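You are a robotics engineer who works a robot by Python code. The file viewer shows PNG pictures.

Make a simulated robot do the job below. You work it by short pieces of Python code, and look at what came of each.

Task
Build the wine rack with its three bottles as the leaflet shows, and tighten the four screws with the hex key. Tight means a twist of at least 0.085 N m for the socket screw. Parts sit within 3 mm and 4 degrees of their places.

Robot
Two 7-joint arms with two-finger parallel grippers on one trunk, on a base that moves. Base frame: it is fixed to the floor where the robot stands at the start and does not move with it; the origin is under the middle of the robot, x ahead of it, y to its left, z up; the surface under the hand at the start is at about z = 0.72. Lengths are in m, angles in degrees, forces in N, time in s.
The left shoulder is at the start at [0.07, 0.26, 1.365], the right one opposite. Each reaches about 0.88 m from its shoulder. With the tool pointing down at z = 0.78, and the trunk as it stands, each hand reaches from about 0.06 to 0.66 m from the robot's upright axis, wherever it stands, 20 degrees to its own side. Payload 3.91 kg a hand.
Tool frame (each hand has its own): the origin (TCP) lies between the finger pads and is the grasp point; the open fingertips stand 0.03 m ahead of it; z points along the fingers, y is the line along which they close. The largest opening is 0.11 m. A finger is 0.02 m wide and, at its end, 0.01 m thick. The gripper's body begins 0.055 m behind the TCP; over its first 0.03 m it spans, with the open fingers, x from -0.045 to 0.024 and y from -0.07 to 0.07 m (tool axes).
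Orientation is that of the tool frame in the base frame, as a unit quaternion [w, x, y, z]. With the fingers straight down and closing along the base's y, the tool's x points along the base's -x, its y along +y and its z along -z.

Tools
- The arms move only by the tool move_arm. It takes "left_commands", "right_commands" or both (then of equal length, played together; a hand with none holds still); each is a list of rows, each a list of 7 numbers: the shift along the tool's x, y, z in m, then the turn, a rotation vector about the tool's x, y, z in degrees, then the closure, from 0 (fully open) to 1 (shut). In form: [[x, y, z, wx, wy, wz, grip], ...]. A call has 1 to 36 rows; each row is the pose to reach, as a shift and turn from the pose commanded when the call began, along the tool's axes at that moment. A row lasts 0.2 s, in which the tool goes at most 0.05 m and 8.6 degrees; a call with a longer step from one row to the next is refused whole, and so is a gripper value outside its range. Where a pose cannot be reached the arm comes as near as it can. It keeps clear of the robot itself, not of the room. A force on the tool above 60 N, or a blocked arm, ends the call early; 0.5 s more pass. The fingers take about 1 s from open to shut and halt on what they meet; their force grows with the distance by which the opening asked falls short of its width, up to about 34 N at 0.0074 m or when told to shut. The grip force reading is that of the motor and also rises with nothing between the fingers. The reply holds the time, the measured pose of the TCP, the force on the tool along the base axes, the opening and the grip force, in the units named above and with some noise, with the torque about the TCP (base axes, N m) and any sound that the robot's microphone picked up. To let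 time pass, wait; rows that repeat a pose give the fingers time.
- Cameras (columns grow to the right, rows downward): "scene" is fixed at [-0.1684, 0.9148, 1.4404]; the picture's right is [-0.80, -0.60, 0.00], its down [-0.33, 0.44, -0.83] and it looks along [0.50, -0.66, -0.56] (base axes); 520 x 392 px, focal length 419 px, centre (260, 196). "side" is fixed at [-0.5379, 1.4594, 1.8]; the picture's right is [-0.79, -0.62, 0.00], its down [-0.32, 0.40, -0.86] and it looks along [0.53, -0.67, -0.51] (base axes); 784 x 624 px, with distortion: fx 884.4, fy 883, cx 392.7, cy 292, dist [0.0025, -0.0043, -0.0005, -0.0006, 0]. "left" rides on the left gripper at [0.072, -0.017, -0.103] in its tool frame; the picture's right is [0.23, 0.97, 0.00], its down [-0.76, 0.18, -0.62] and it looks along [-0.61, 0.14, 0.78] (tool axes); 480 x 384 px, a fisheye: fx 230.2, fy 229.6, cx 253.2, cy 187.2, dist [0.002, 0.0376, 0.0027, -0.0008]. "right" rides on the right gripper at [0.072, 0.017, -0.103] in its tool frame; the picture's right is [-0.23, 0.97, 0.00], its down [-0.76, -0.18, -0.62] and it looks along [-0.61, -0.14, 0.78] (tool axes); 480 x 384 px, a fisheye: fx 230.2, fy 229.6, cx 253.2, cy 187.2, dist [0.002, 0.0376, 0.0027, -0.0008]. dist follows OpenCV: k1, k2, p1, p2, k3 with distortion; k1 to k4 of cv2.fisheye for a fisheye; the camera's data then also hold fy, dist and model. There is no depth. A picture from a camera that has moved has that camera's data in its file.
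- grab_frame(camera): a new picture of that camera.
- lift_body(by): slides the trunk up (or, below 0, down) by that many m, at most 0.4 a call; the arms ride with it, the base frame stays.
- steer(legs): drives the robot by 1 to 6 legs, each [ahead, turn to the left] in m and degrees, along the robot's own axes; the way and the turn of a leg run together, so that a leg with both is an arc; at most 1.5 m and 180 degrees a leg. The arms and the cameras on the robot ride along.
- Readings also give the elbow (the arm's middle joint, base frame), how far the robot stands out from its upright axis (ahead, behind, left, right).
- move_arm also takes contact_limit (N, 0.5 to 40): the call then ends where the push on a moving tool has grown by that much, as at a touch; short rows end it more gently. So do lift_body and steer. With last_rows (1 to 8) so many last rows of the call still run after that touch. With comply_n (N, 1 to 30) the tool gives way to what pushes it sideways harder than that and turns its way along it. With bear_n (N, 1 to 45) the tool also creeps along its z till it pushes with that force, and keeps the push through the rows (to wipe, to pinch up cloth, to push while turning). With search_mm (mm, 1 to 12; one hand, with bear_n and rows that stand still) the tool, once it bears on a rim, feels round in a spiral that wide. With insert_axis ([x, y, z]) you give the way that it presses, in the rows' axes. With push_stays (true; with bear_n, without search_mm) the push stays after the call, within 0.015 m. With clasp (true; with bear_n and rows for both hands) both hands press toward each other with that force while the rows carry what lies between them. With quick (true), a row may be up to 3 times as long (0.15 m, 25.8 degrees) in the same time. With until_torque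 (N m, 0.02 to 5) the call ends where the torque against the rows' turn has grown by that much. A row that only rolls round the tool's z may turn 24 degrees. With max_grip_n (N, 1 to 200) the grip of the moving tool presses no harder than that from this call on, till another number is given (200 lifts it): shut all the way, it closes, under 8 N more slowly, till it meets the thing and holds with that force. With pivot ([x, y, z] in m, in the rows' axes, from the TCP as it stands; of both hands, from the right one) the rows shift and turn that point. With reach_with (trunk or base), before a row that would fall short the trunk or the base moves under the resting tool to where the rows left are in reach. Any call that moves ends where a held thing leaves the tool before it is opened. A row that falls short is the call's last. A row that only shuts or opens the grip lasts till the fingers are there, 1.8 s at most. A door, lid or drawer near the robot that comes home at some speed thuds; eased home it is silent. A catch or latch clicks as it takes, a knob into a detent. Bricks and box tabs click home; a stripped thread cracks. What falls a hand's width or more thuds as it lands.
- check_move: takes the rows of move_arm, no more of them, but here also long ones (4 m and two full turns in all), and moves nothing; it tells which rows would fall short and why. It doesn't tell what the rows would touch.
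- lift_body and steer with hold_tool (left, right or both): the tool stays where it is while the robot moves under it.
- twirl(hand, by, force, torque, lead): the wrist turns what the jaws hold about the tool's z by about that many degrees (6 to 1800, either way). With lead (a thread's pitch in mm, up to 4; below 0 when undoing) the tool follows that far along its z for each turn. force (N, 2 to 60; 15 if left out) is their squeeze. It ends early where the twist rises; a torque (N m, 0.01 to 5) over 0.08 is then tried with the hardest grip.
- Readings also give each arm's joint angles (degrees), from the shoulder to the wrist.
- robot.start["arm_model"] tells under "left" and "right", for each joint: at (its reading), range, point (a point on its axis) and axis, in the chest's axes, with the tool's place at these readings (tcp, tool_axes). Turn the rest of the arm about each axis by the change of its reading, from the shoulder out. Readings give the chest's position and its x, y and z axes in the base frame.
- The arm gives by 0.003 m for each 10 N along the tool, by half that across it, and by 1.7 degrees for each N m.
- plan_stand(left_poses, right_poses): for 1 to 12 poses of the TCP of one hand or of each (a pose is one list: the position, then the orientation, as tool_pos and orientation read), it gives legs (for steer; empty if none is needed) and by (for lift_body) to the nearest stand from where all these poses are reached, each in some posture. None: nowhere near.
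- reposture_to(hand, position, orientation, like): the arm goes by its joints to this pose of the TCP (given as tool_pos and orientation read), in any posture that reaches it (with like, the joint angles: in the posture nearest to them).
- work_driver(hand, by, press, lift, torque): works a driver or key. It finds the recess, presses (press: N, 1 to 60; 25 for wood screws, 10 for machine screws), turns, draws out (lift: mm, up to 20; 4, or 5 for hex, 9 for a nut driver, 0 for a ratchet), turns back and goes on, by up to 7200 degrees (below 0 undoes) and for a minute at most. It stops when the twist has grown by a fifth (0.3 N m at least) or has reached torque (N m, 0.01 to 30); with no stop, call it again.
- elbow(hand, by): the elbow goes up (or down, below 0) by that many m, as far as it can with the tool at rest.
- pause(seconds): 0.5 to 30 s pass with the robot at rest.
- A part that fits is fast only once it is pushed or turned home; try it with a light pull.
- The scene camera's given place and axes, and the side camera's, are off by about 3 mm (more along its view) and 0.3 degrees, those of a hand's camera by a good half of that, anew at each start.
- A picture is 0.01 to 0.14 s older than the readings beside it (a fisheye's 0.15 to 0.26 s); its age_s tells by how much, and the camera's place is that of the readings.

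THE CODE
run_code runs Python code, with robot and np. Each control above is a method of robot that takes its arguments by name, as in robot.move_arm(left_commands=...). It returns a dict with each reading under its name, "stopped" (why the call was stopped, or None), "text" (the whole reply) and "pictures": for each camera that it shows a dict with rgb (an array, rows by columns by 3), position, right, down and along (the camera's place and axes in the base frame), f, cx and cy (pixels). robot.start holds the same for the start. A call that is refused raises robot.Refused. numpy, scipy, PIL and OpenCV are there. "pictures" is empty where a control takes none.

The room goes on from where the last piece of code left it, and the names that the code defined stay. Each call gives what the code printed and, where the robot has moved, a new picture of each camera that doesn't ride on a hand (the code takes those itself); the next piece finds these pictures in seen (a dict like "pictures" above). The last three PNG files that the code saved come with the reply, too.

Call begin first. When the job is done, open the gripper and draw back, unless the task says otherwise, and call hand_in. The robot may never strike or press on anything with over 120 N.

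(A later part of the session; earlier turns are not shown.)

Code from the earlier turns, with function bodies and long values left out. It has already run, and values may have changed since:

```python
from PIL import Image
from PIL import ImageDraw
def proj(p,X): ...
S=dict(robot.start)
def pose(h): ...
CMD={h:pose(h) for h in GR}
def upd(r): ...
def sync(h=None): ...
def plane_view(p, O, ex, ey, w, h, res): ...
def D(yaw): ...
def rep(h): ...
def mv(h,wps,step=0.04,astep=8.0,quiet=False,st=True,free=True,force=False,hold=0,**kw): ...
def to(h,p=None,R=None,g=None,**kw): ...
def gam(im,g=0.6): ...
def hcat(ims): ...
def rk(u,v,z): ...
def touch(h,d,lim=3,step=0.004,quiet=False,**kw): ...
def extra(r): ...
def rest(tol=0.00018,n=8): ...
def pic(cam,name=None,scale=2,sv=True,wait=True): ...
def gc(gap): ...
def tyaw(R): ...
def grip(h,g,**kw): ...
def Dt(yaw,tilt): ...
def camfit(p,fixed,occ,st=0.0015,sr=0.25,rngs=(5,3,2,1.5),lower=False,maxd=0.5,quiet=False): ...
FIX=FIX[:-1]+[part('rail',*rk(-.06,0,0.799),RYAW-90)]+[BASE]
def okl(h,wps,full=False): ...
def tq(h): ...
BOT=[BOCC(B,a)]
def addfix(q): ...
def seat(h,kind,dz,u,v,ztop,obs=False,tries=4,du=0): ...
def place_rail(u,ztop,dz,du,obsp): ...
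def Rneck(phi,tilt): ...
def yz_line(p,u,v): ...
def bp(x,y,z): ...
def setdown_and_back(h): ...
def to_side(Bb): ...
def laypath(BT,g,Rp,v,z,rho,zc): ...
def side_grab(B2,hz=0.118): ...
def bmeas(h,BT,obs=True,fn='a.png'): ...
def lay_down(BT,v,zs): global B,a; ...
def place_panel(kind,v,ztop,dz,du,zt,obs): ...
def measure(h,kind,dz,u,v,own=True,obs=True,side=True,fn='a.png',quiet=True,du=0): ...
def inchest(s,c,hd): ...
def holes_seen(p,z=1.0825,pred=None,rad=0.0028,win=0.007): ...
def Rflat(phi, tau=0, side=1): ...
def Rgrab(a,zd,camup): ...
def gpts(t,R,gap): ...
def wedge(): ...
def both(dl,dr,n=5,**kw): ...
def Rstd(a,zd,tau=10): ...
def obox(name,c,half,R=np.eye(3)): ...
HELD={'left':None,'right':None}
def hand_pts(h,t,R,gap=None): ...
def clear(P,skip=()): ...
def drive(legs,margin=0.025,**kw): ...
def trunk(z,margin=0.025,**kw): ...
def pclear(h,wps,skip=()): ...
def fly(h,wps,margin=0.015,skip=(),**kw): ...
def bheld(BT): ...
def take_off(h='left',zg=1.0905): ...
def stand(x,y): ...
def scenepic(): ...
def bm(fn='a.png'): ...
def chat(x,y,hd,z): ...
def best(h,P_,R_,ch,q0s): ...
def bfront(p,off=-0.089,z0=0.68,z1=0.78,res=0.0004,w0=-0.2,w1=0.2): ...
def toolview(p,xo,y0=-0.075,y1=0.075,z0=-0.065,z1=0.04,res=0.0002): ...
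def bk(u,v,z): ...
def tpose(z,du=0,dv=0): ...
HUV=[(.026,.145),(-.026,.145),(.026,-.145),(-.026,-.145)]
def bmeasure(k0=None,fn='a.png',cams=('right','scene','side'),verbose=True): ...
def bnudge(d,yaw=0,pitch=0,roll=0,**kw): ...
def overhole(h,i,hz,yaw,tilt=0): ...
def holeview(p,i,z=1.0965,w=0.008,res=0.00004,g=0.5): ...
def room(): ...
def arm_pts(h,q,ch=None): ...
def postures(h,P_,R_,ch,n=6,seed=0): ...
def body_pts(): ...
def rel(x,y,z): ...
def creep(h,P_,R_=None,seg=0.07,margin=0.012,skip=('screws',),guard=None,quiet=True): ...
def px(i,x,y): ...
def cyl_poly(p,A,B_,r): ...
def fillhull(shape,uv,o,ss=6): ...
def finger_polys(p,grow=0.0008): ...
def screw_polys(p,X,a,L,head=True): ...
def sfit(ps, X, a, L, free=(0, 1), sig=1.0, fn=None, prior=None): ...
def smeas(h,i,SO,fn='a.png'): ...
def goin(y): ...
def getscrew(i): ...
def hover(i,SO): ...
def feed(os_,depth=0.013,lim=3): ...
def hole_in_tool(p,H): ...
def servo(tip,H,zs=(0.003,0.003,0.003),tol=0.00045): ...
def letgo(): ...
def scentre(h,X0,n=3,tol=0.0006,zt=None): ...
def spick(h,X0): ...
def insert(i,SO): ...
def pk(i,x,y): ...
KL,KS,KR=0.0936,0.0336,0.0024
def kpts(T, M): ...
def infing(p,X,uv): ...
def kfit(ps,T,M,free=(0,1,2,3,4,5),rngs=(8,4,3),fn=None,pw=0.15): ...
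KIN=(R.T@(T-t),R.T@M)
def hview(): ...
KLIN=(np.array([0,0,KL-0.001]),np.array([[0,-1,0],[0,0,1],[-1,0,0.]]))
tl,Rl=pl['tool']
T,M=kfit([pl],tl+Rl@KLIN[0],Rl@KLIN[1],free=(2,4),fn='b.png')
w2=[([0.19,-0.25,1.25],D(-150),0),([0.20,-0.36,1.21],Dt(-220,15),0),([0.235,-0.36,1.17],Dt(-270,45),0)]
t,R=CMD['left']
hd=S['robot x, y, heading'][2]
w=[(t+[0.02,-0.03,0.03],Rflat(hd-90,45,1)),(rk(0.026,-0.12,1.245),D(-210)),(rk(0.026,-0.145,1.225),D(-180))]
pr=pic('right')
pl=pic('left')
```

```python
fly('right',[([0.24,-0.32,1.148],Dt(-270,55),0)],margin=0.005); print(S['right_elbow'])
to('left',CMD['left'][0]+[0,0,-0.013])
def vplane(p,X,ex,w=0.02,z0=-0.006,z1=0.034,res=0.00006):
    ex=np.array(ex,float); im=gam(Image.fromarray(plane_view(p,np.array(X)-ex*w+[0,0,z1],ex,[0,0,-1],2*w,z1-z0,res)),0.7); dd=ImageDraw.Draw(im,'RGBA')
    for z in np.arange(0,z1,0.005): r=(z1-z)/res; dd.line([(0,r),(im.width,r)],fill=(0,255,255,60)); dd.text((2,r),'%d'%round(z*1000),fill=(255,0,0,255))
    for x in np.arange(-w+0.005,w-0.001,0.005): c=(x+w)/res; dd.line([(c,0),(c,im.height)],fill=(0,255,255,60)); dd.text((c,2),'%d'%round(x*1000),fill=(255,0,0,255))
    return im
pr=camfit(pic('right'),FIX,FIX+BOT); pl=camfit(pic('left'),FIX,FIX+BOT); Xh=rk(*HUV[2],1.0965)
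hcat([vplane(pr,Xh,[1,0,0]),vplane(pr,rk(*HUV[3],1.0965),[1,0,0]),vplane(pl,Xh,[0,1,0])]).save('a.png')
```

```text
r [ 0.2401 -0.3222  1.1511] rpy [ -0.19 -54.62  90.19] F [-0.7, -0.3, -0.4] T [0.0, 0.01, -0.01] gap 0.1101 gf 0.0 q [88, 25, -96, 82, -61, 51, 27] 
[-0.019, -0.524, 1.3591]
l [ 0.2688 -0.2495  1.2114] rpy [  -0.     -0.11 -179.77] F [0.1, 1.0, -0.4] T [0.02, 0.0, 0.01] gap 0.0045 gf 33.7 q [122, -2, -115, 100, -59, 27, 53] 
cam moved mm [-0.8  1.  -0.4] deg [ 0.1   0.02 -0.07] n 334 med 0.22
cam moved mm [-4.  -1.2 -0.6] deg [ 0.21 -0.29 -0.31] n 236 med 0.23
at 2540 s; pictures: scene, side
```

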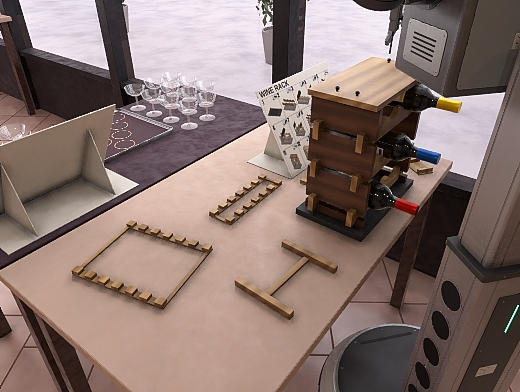

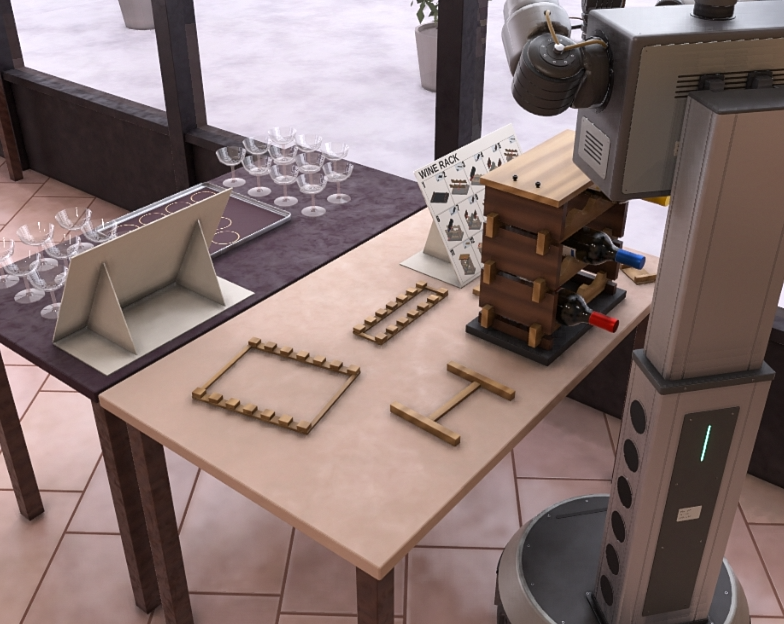

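```python
import os
im=hcat([vplane(pr,Xh,[1,0,0],res=0.00008),vplane(pr,rk(*HUV[3],1.0965),[1,0,0],res=0.00008),vplane(pl,Xh,[0,1,0],res=0.00008)]); print(im.size); im.save('b.png'); print(os.getcwd(),Image.open('a.png').size)
```

```text
(1512, 500)
/workdir/runs/start0 (2013, 667)
at 2540 s; pictures: b.png
```

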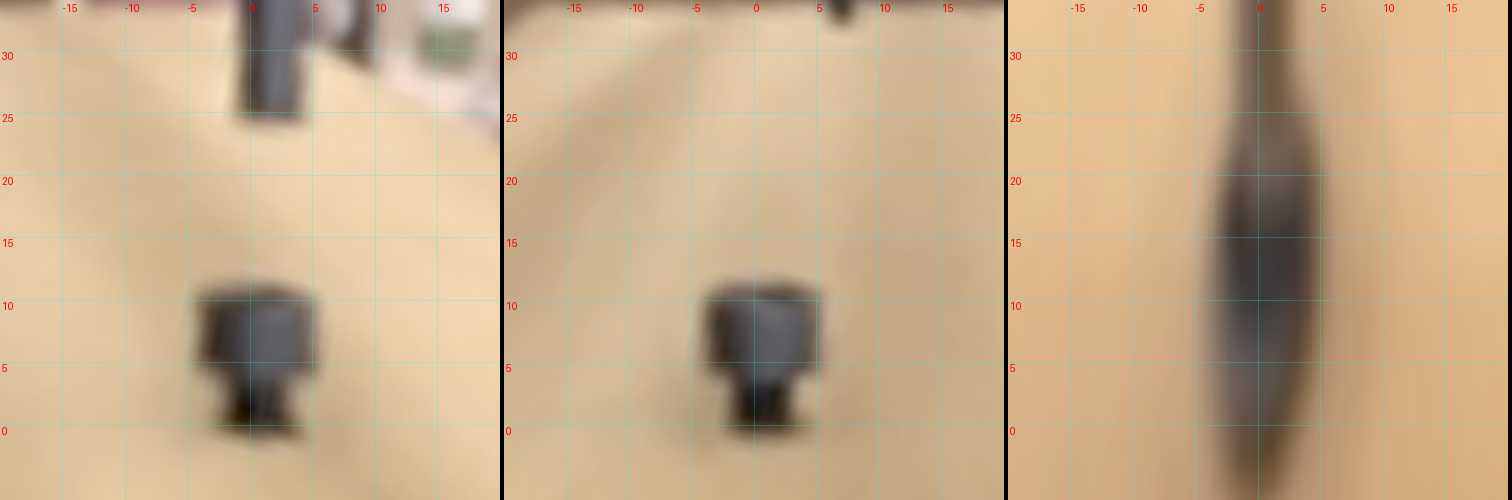

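```python
def kview(i,fn='b.png',exr=(1,0,0),exl=(0,1,0)):
    pr=camfit(pic('right'),FIX,FIX+BOT,quiet=True); pl=pic('left'); Xh=rk(*HUV[i],1.0965); t,R=pl['tool']; c=proj(pl,t+R[:,2]*0.093).astype(int)
    hcat([vplane(pr,Xh,exr,res=0.00007),gam(Image.fromarray(pl['rgb']).crop((c[0]-20,c[1]-20,c[0]+20,c[1]+20)).resize((571,571),Image.BICUBIC),0.7)]).save(fn); return pr,pl
to('left',CMD['left'][0]+[-0.0011,0.0002,-0.008],free=False)
pr,pl=kview(2); print({k:S[k] for k in S if 'allow' in k})
```

```text
l [ 0.266  -0.2488  1.2045] rpy [  -0.     -0.11 -179.77] F [-0.7, 0.1, -0.4] T [-0.05, -0.01, 0.03] gap 0.0045 gf 34.1 q [121, -2, -115, 100, -58, 26, 53] 
{"right joints allow a turn about the tool's z of": [150.0, -240.0], "left joints allow a turn about the tool's z of": [240.0, -120.0]}
at 2543 s; pictures: scene, side, b.png
```

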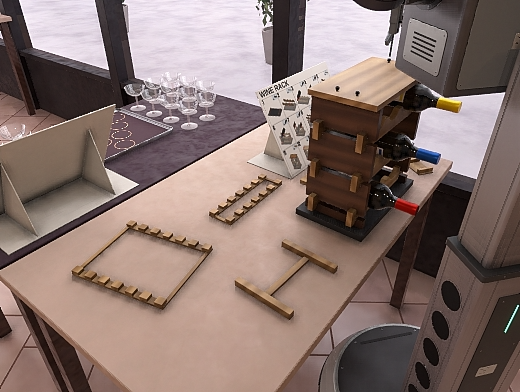

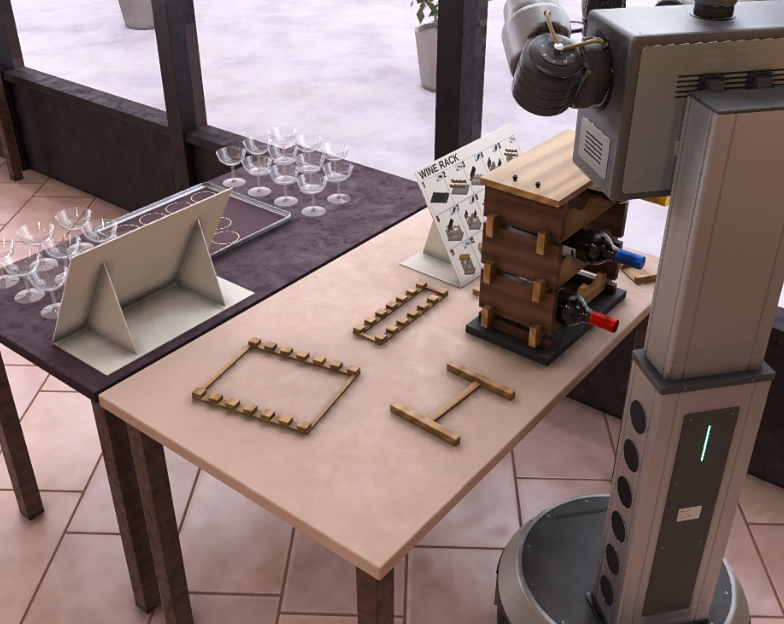

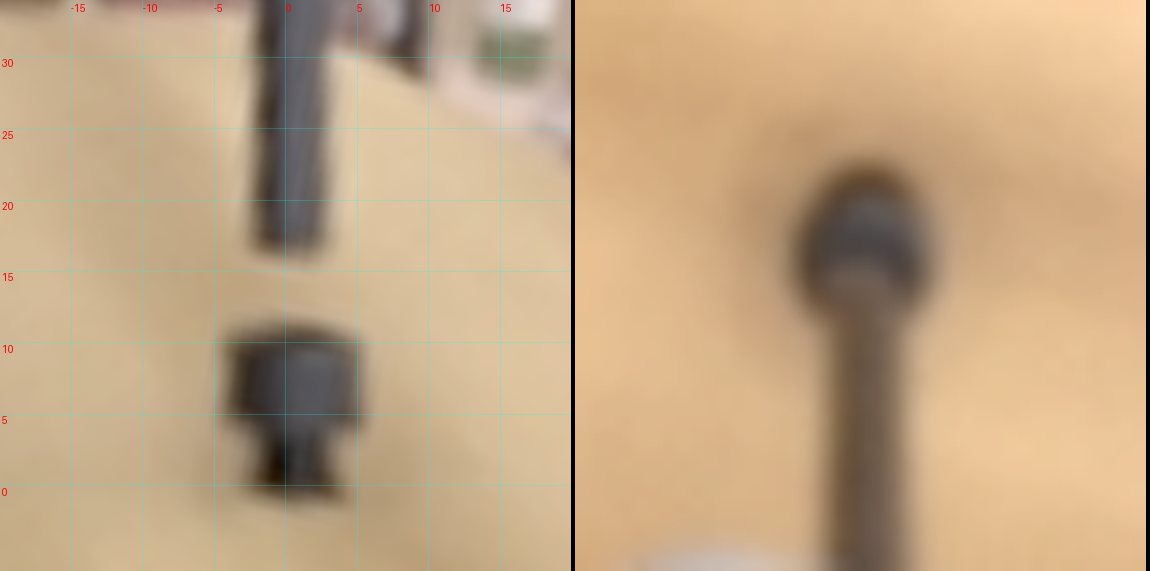

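```python
def wd(by,torque=0.12,press=10,lift=5):
    r=upd(robot.work_driver(hand='left',by=by,press=press,lift=lift,torque=torque)); print(r['text'][:1500]); rest(); sync(); rep('left'); return r
r=wd(720); pr,pl=kview(2)
```

```text
t: 2605.8
left_tool_pos: [0.2664, -0.2481, 1.2019]
left_orientation: [0.004, 0.136, 0.991, 0.001]
left_contact_force: [-0.4, 0.0, 0.2]
left_ft_torque: [-0.03, 0.01, -0.03]
left_finger_gap: 0.0045
left_gripper_force: 34.4
left_joint angles: [132.6, -9.3, -133.0, 103.0, -33.4, 31.1, -133.9]
left_elbow: [0.2953, -0.0408, 1.6091]
right_tool_pos: [0.2401, -0.3223, 1.1514]
right_orientation: [-0.325, 0.629, -0.628, -0.324]
right_contact_force: [0.0, -0.2, -0.1]
right_ft_torque: [-0.02, -0.01, 0.0]
right_finger_gap: 0.1101
right_gripper_force: 0.1
right_joint angles: [88.5, 25.2, -96.1, 81.7, -61.4, 51.2, 26.9]
right_elbow: [-0.019, -0.524, 1.3591]
trunk travel left (down, up): [-0.884, 0.056]
robot x, y, heading: [-0.0926, 0.0536, -39.9]
stands out: [0.66, 0.284, 0.325, 0.466]
chest position: [-0.0911, 0.0532, 1.374]
chest axes: [[0.7662, -0.6427, -0.0003], [0.6427, 0.7662, 0.0002], [0.0001, -0.0004, 1.0]]
turned: 371.0
l [ 0.2664 -0.2481  1.2018] rpy [  0.18  -0.44 -15.74] F [1.2, -0.9, -1.2] T [0.01, 0.04, 0.0] gap 0.0045 gf 33.9 q [132, -9, -133, 103, -33, 31, -134]
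at 2608 s; pictures: scene, side, b.png
```

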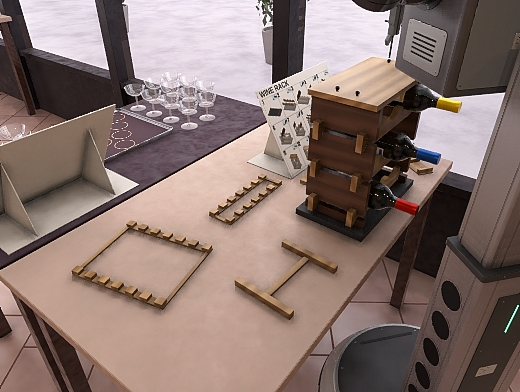

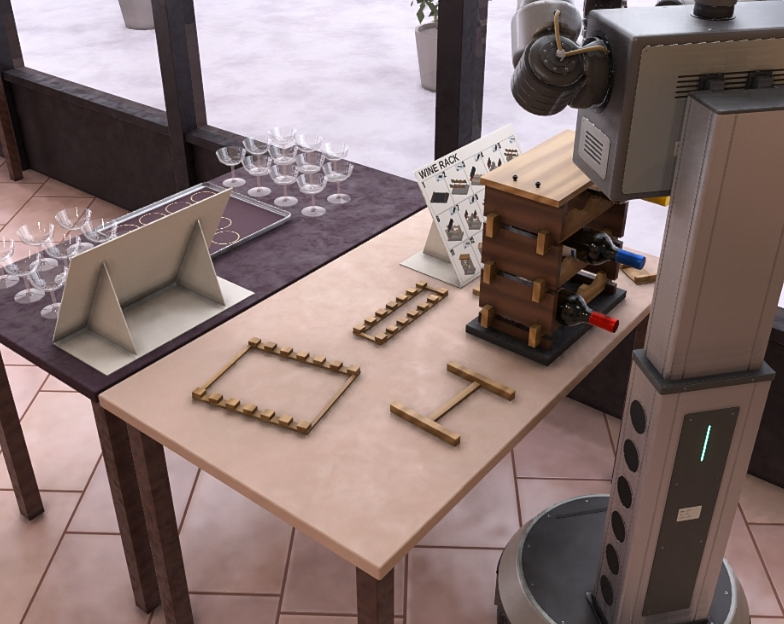

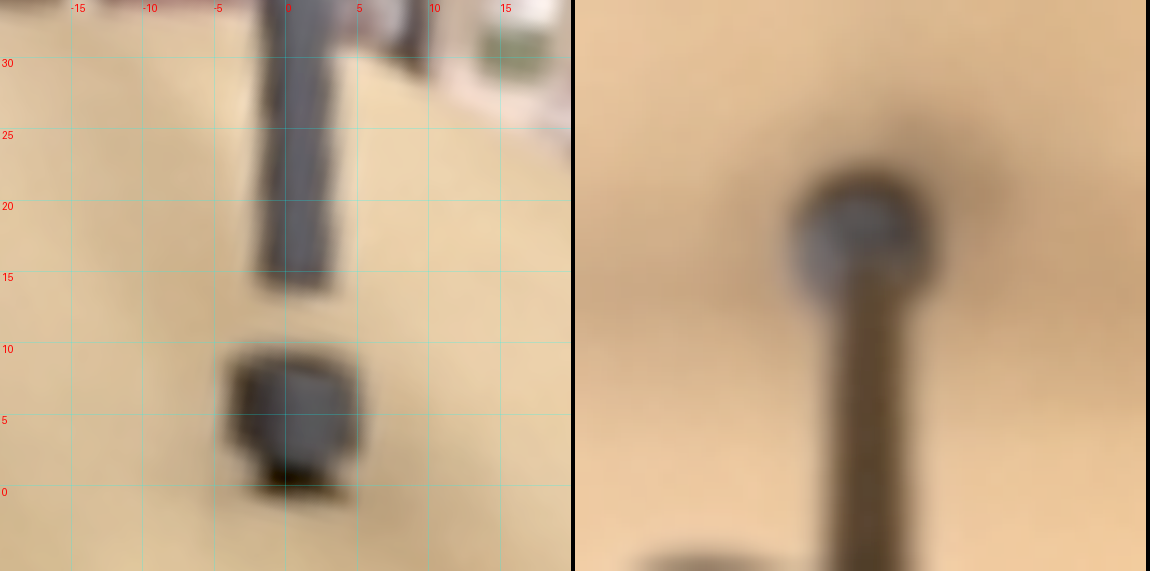

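```python
def upright():
    t,R=CMD['left']; tip=t+R[:,2]*0.092; Rn=D(tyaw(R)); to('left',tip-Rn[:,2]*0.092,Rn,free=False,quiet=True)
def wd(by,torque=0.12,press=10,lift=5):
    r=upd(robot.work_driver(hand='left',by=by,press=press,lift=lift,torque=torque)); L=r['text'].split('\n'); i=[k for k,l in enumerate(L) if l.startswith('chest axes')][0]
    print(L[0],'| stopped:',r['stopped'],'|',L[i+1:],[l for l in L[:i] if not any(l.startswith(s) for s in('t:','left_','right_','trunk','robot x','stands','chest'))],'T',r['left_ft_torque']); rest(); sync(); rep('left'); return r
upright(); r=wd(1500); pr,pl=kview(2)
```

```text
t: 2657.2 | stopped: None | ['turned: 971.0'] [] T [-0.01, 0.02, 0.01]
l [ 0.2649 -0.2497  1.196 ] rpy [ 0.46 -0.46  0.11] F [0.0, -0.2, 0.1] T [-0.01, -0.04, 0.03] gap 0.0045 gf 33.7 q [129, -7, -128, 102, -41, 30, -121]
at 2659 s; pictures: scene, side, b.png
```

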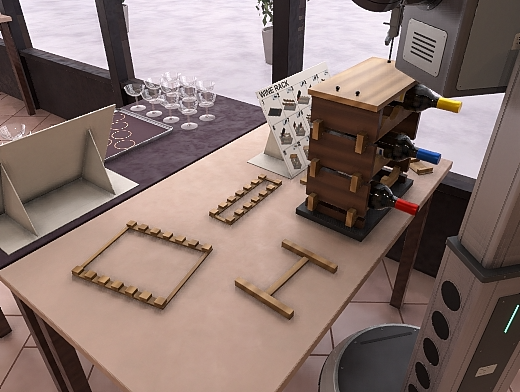

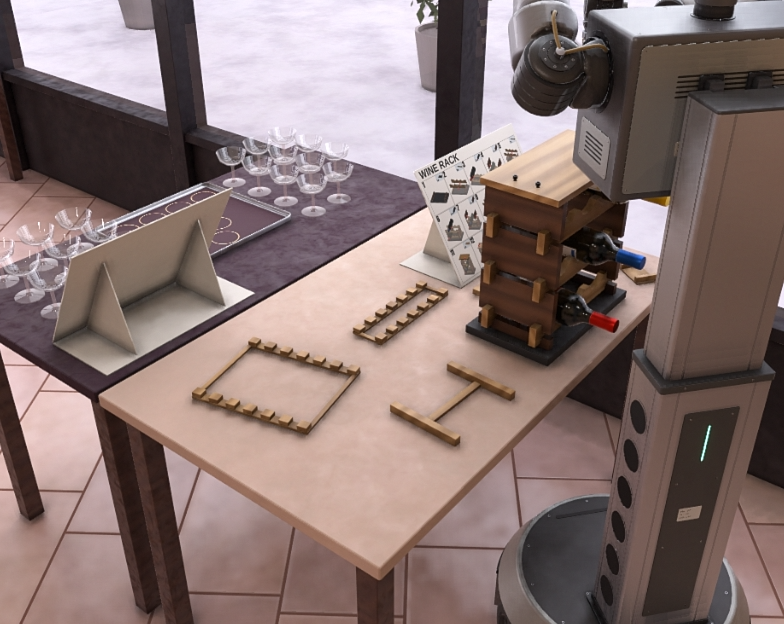

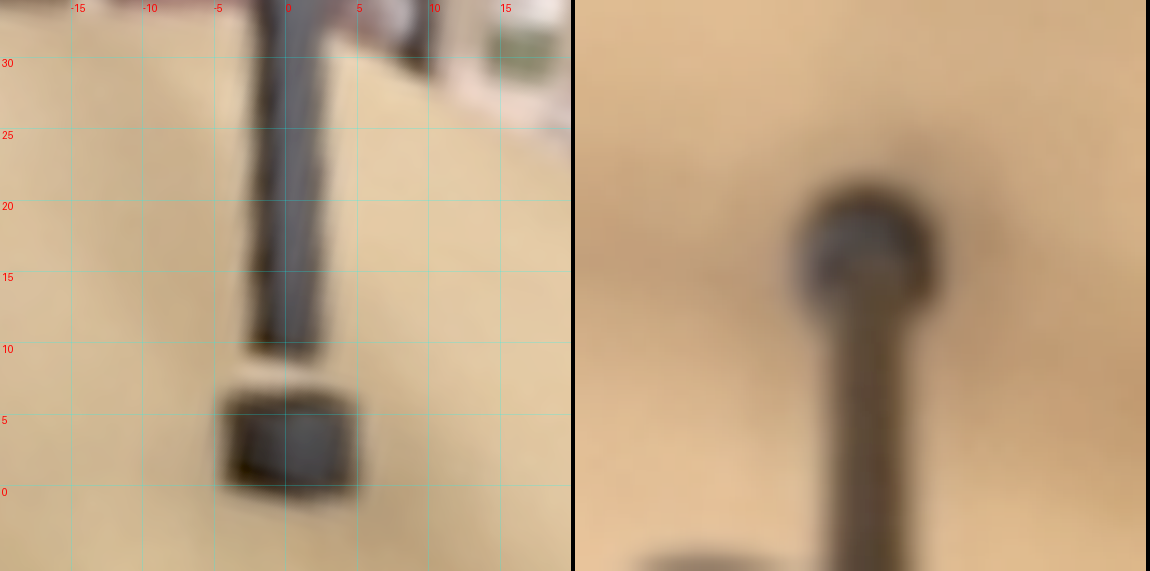

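```python
print(r['text'][-300:]); print([k for k in r.keys()])
t,R=CMD['left']; to('left',t+[0.0004,0,0.002],free=False,quiet=True); upright()
r=wd(400); print(r['text'][-400:]); pr,pl=kview(2)
```

```text
0.0159, -0.5203, 1.3612]
trunk travel left (down, up): [-0.882, 0.058]
robot x, y, heading: [-0.0926, 0.0536, -39.9]
stands out: [0.66, 0.284, 0.324, 0.466]
chest position: [-0.0908, 0.0528, 1.3741]
chest axes: [[0.7662, -0.6426, -0.0003], [0.6426, 0.7662, 0.0], [0.0002, -0.0002, 1.0]]
turned: 971.0
['stopped', 'text', 't', 'left_tool_pos', 'left_orientation', 'left_contact_force', 'left_ft_torque', 'left_finger_gap', 'left_gripper_force', 'left_joint angles', 'left_elbow', 'right_tool_pos', 'right_orientation', 'right_contact_force', 'right_ft_torque', 'right_finger_gap', 'right_gripper_force', 'right_joint angles', 'right_elbow', 'trunk travel left (down, up)', 'robot x, y, heading', 'stands out', 'chest position', 'chest axes', 'turned', 'pictures']
t: 2704.5 | stopped: the twist has grown | ['turned: 35.0', 'stopped: the twist has grown'] [] T [0.11, 0.07, 0.01]
l [ 0.2632 -0.2499  1.1905] rpy [   0.14    0.08 -149.62] F [-1.2, 0.6, 0.5] T [0.08, 0.03, -0.02] gap 0.0045 gf 33.6 q [116, -1, -110, 100, -66, 22, 82] the twist has grown
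angles: [88.5, 25.1, -96.1, 81.6, -61.4, 51.2, 26.9]
right_elbow: [-0.0159, -0.5203, 1.3612]
trunk travel left (down, up): [-0.884, 0.056]
robot x, y, heading: [-0.0926, 0.0537, -39.9]
stands out: [0.66, 0.284, 0.323, 0.466]
chest position: [-0.0905, 0.0527, 1.3739]
chest axes: [[0.7661, -0.6427, -0.0005], [0.6427, 0.7661, -0.0001], [0.0004, -0.0002, 1.0]]
turned: 35.0
stopped: the twist has grown
at 2707 s; pictures: scene, side, b.png
```

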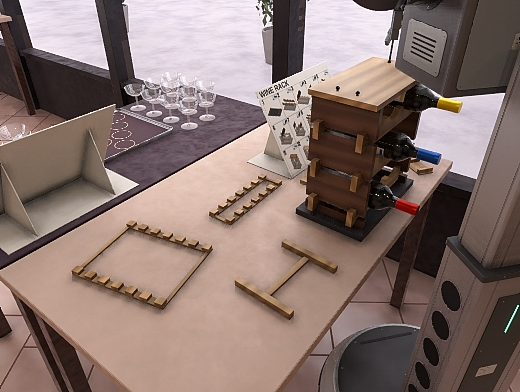

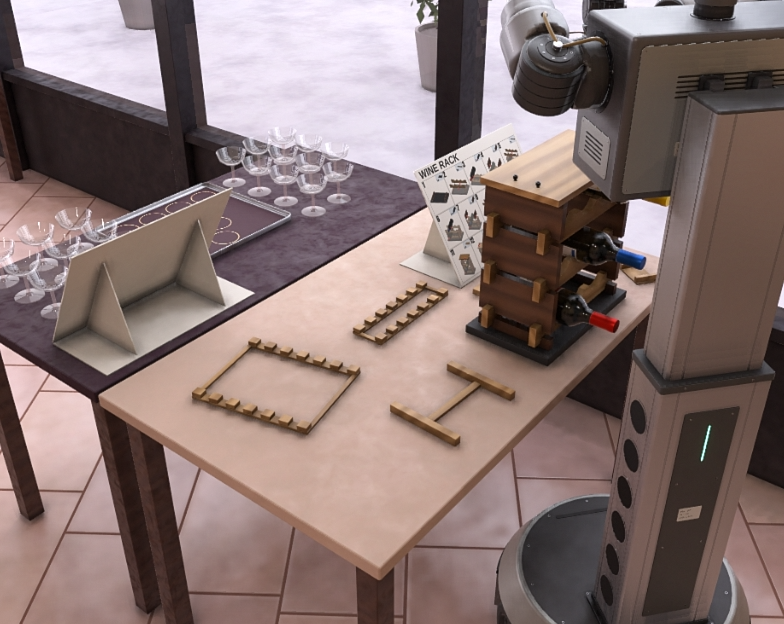

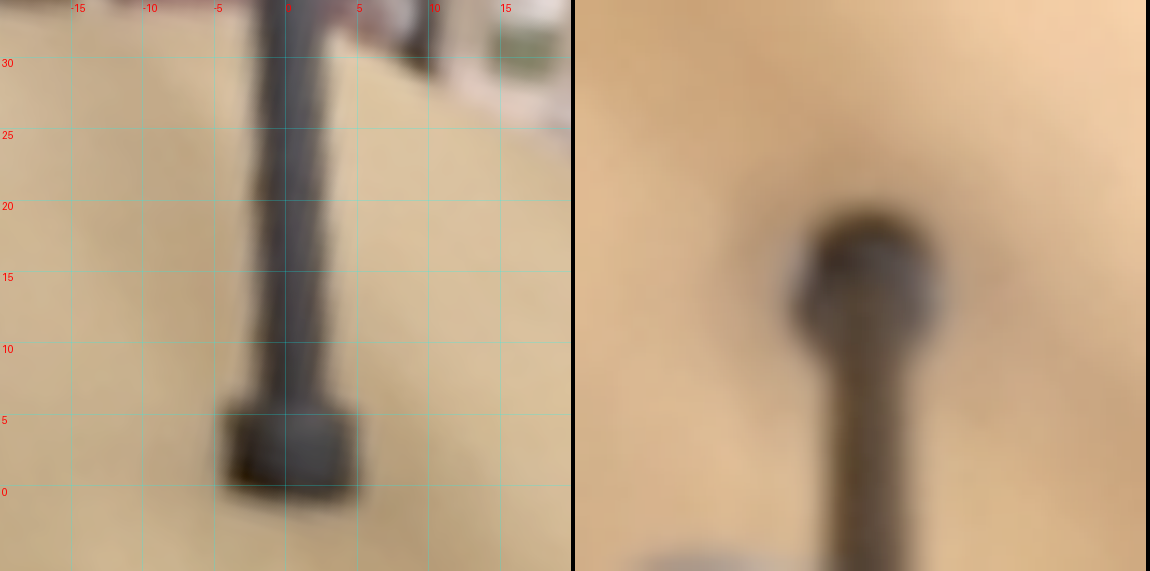

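```python
def ft(n=8):
    A=[]
    for i in range(n): upd(robot.pause(seconds=0.5)); A.append(list(S['left_contact_force'])+list(S['left_ft_torque']))
    A=np.array(A); return A.mean(0),A[:,5].std()/np.sqrt(n)
def roll(a,dz=0):
    r=upd(robot.move_arm(left_commands=[[0,0,dz*f,0,0,a*f,1] for f in(0.34,0.67,1)])); ex=extra(r)
    if ex or r['stopped']: print('  !',r['stopped'],ex)
def show(tag=''):
    m,e=ft(); print(tag,'yaw %.1f z %.4f'%(tyaw(pose('left')[1]),pose('left')[0][2]),'F',m[:3].round(1),'Txy',m[3:5].round(2),'Tz %.3f +- %.3f'%(m[5],e)); return m
show('start'); roll(0,0.0012); m=show('pressed')
for i in range(8):
    roll(2.0); m=show('+%d'%(2*i+2))
    if m[5]>0.10: break
```

```text
start yaw -149.6 z 1.1905 F [-0.1  0.3  0.6] Txy [0.06 0.03] Tz -0.005 +- 0.006
pressed yaw -149.4 z 1.1904 F [0.4 0.6 5.3] Txy [ 0.07 -0.01] Tz 0.010 +- 0.009
+2 yaw -152.0 z 1.1906 F [ 0.3 -0.3  3.4] Txy [-0.   -0.02] Tz 0.010 +- 0.008
+4 yaw -153.8 z 1.1906 F [-0.2  0.3  3.3] Txy [ 0.01 -0.01] Tz 0.002 +- 0.010
+6 yaw -155.6 z 1.1906 F [ 0.  -0.2  2.9] Txy [0.01 0.02] Tz 0.004 +- 0.005
+8 yaw -157.5 z 1.1897 F [-1.1  0.1  3.2] Txy [0.02 0.11] Tz 0.016 +- 0.007
+10 yaw -159.5 z 1.1900 F [ 0.4 -0.   3.5] Txy [-0.    0.08] Tz 0.104 +- 0.007
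at 2741 s; pictures: scene, side
```

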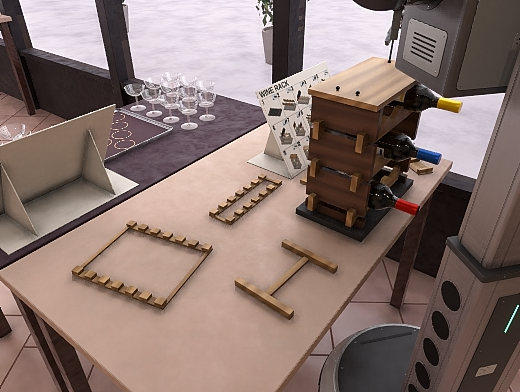

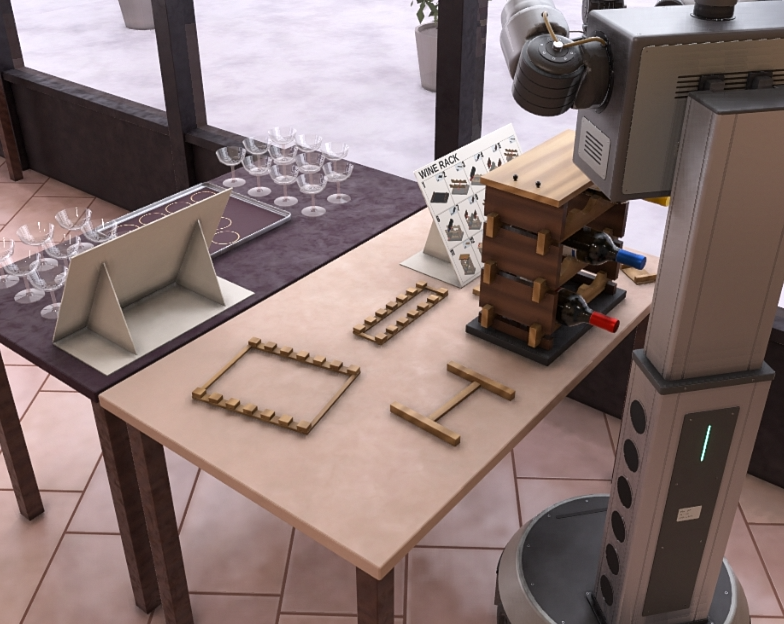

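```python
roll(0.55); m,e=ft(14); print('yaw %.1f'%tyaw(pose('left')[1]),m.round(3),round(e,3))
def unload():
    roll(-6); sync('left'); t,R=CMD['left']; mv('left',[(t+[0,0,0.014],R)],step=0.002,contact_limit=6,free=False); return S['stopped']
print(unload()); pr,pl=kview(2)
```

```text
yaw -160.2 [-0.15  -0.5    3.4   -0.026  0.1    0.116] 0.007
l [ 0.2649 -0.2515  1.2025] rpy [   0.27    0.17 -154.35] F [-0.3, 0.1, 0.1] T [-0.01, -0.02, 0.02] gap 0.0045 gf 33.8 q [118, -1, -110, 100, -65, 24, 77] 
None
at 2753 s; pictures: scene, side, b.png
```

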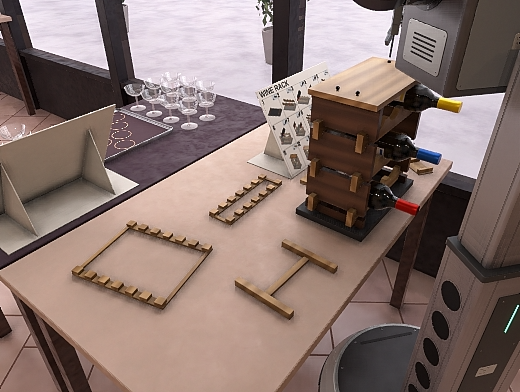

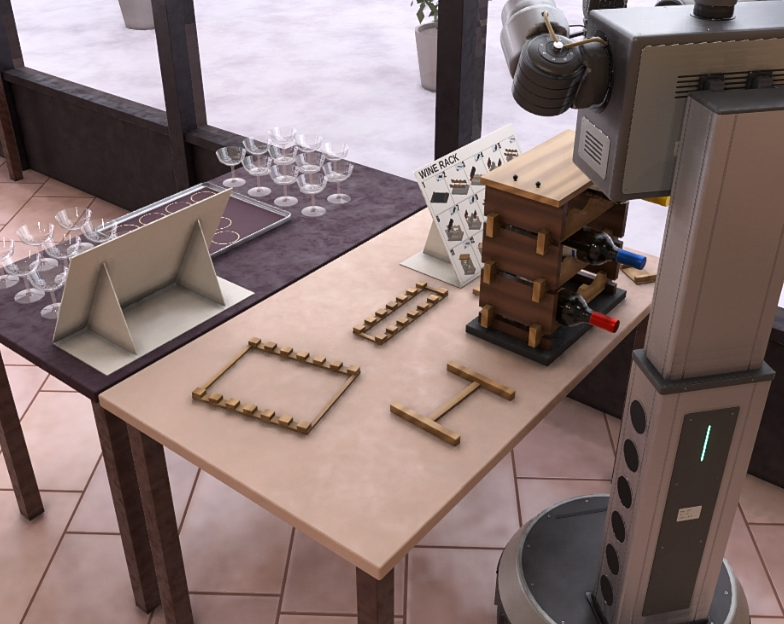

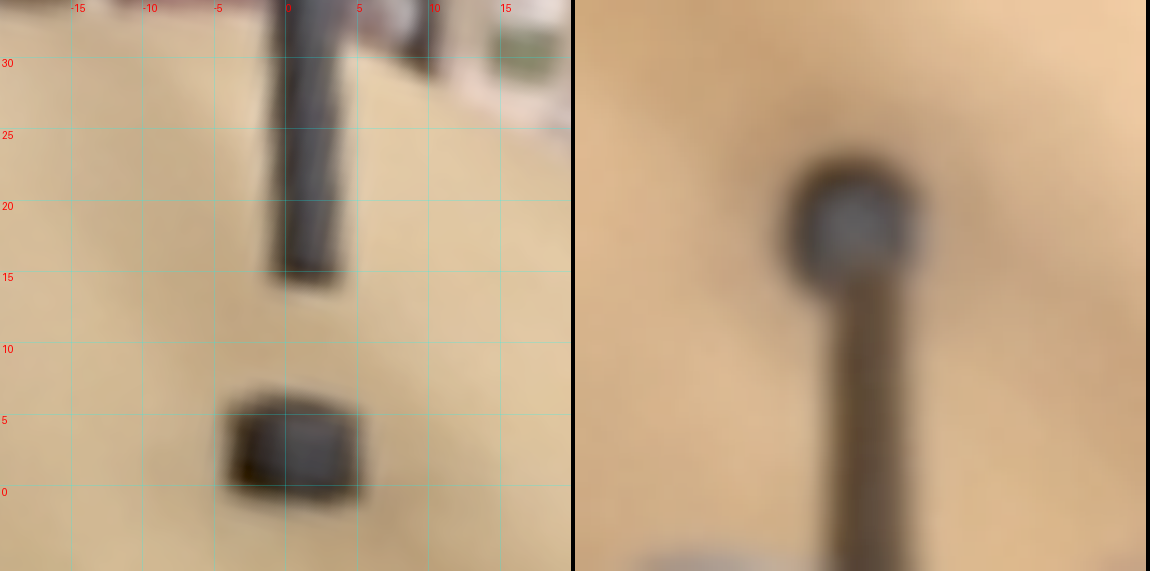

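```python
def over(i,z=1.2045):
    t,R=CMD['left']; Xh=rk(*HUV[i],z)+[0.001,0.0003,0]
    mv('left',[([t[0],t[1],1.222],R),([Xh[0],Xh[1],1.222],D(-180))],step=0.02,quiet=True); sync('left'); to('left',Xh,D(-180),step=0.008)
over(3); pr,pl=kview(3)
```

```text
l [ 0.213  -0.2465  1.2043] rpy [   0.34    0.23 -179.77] F [0.2, -1.1, -0.7] T [0.0, 0.01, -0.02] gap 0.0045 gf 34.2 q [120, -6, -108, 104, -62, 24, 61]
at 2759 s; pictures: scene, side, b.png
```

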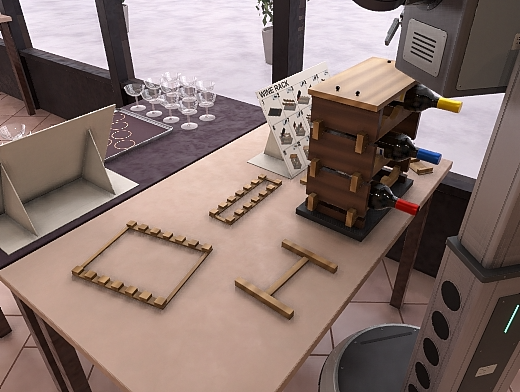

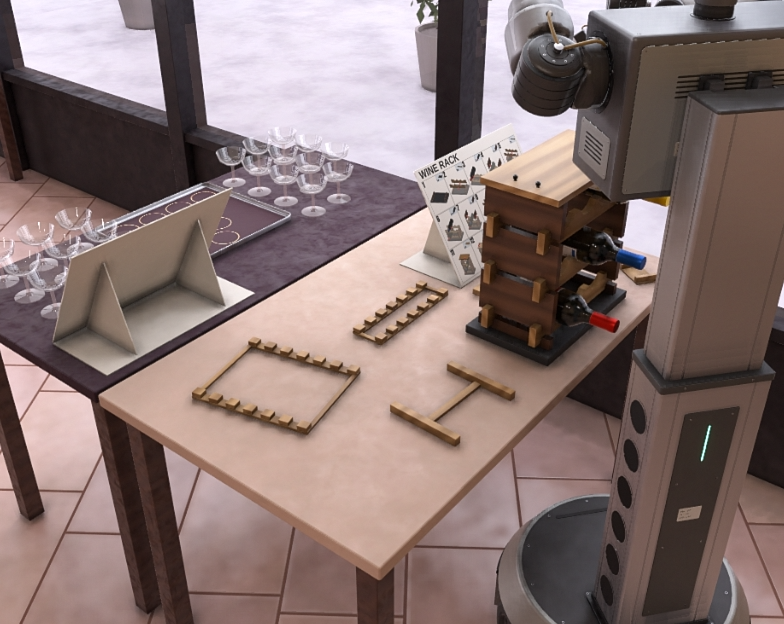

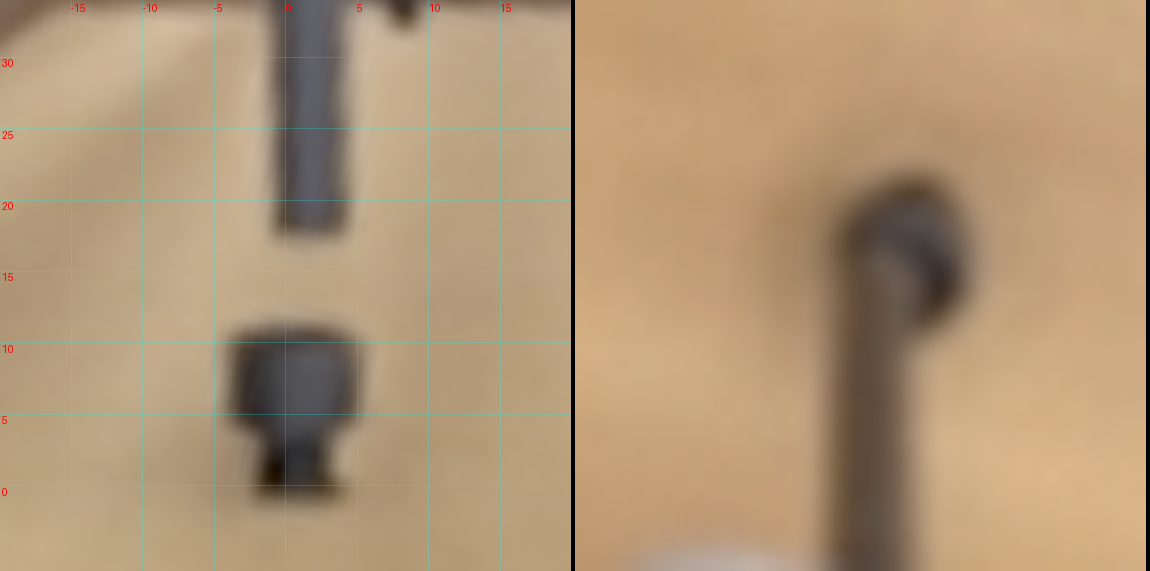

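```python
to('left',CMD['left'][0]+[-0.0007,-0.0021,-0.0007],free=False); pr,pl=kview(3)
```

```text
l [ 0.2112 -0.2491  1.2023] rpy [   0.34    0.23 -179.77] F [0.0, 0.5, -0.2] T [0.0, -0.02, -0.01] gap 0.0045 gf 33.9 q [120, -6, -108, 104, -62, 24, 61]
at 2762 s; pictures: scene, side, b.png
```

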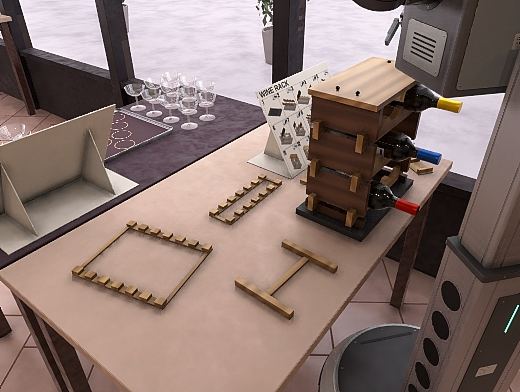

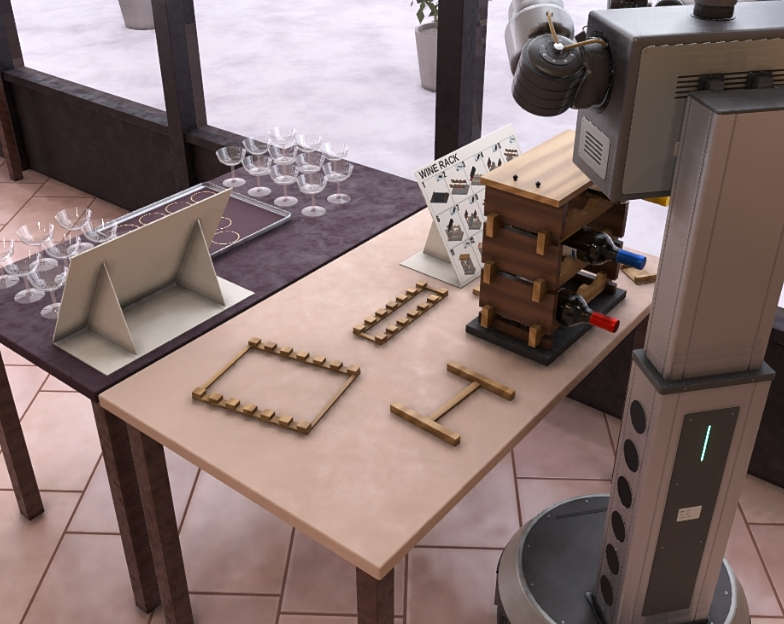

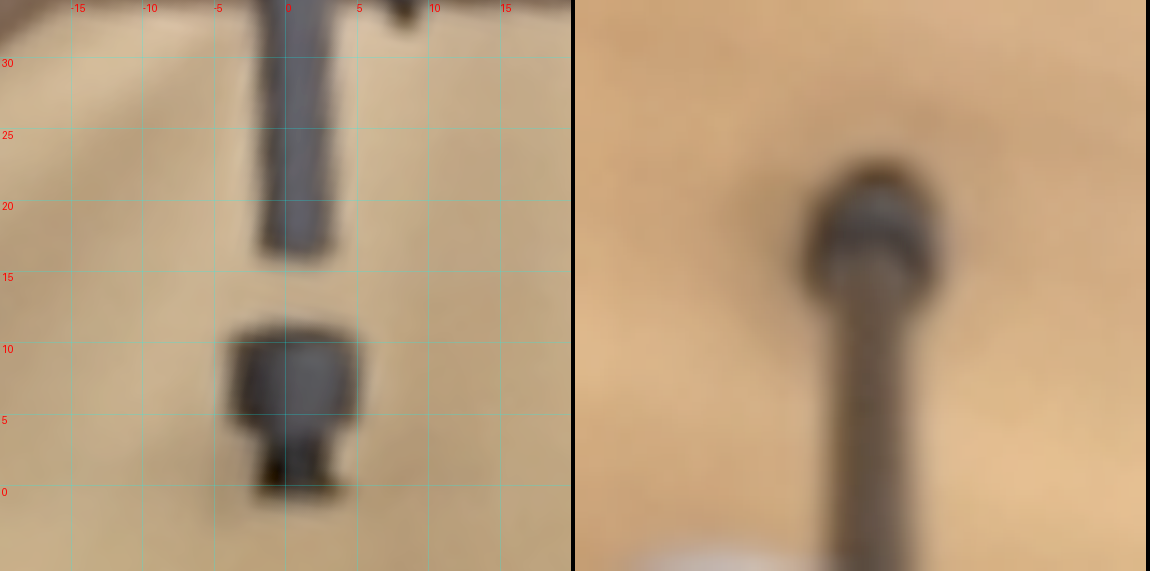

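```python
pref=pic('left')
r=wd(2000); pr,pl=kview(3)
```

```text
t: 2825.5 | stopped: None | ['turned: 241.0'] [] T [0.01, -0.02, -0.02]
l [ 0.2122 -0.2492  1.2013] rpy [  0.24  -0.65 -21.68] F [0.4, 0.0, -0.4] T [-0.01, 0.02, -0.03] gap 0.0045 gf 34.2 q [131, -11, -123, 105, -41, 28, -135]
at 2828 s; pictures: scene, side, b.png
```

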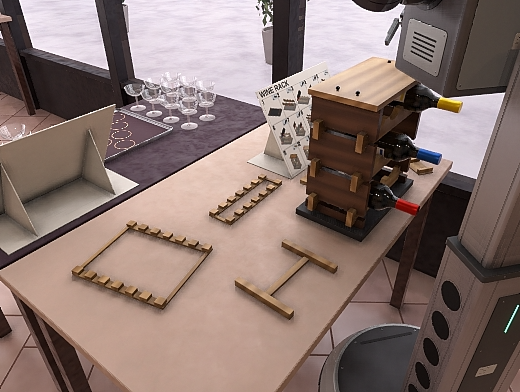

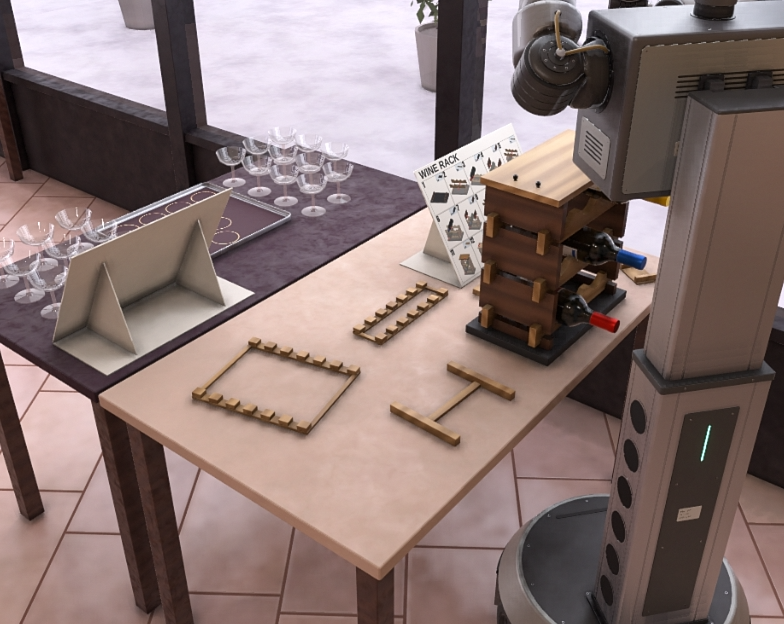

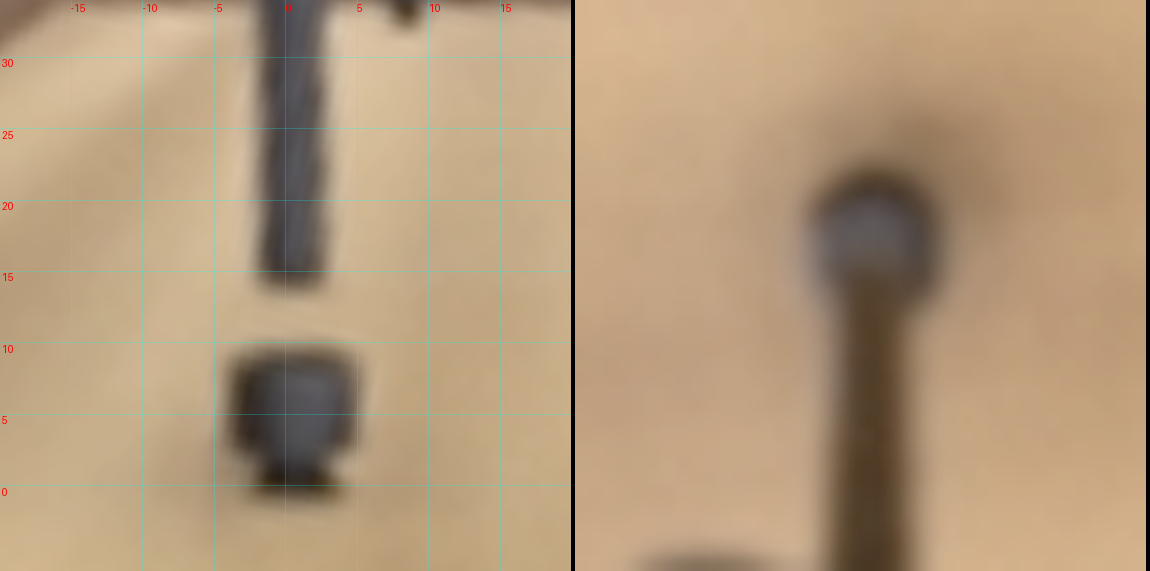

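```python
upright(); r=wd(2000); pr,pl=kview(3)
```

```text
t: 2882.6 | stopped: None | ['turned: 181.0'] [] T [0.02, 0.0, 0.01]
l [ 0.2115 -0.2488  1.1981] rpy [ -0.32  -0.66 -26.12] F [0.6, 1.0, -1.1] T [-0.03, -0.01, -0.02] gap 0.0045 gf 34.0 q [132, -12, -125, 106, -38, 28, -138]
at 2884 s; pictures: scene, side, b.png
```

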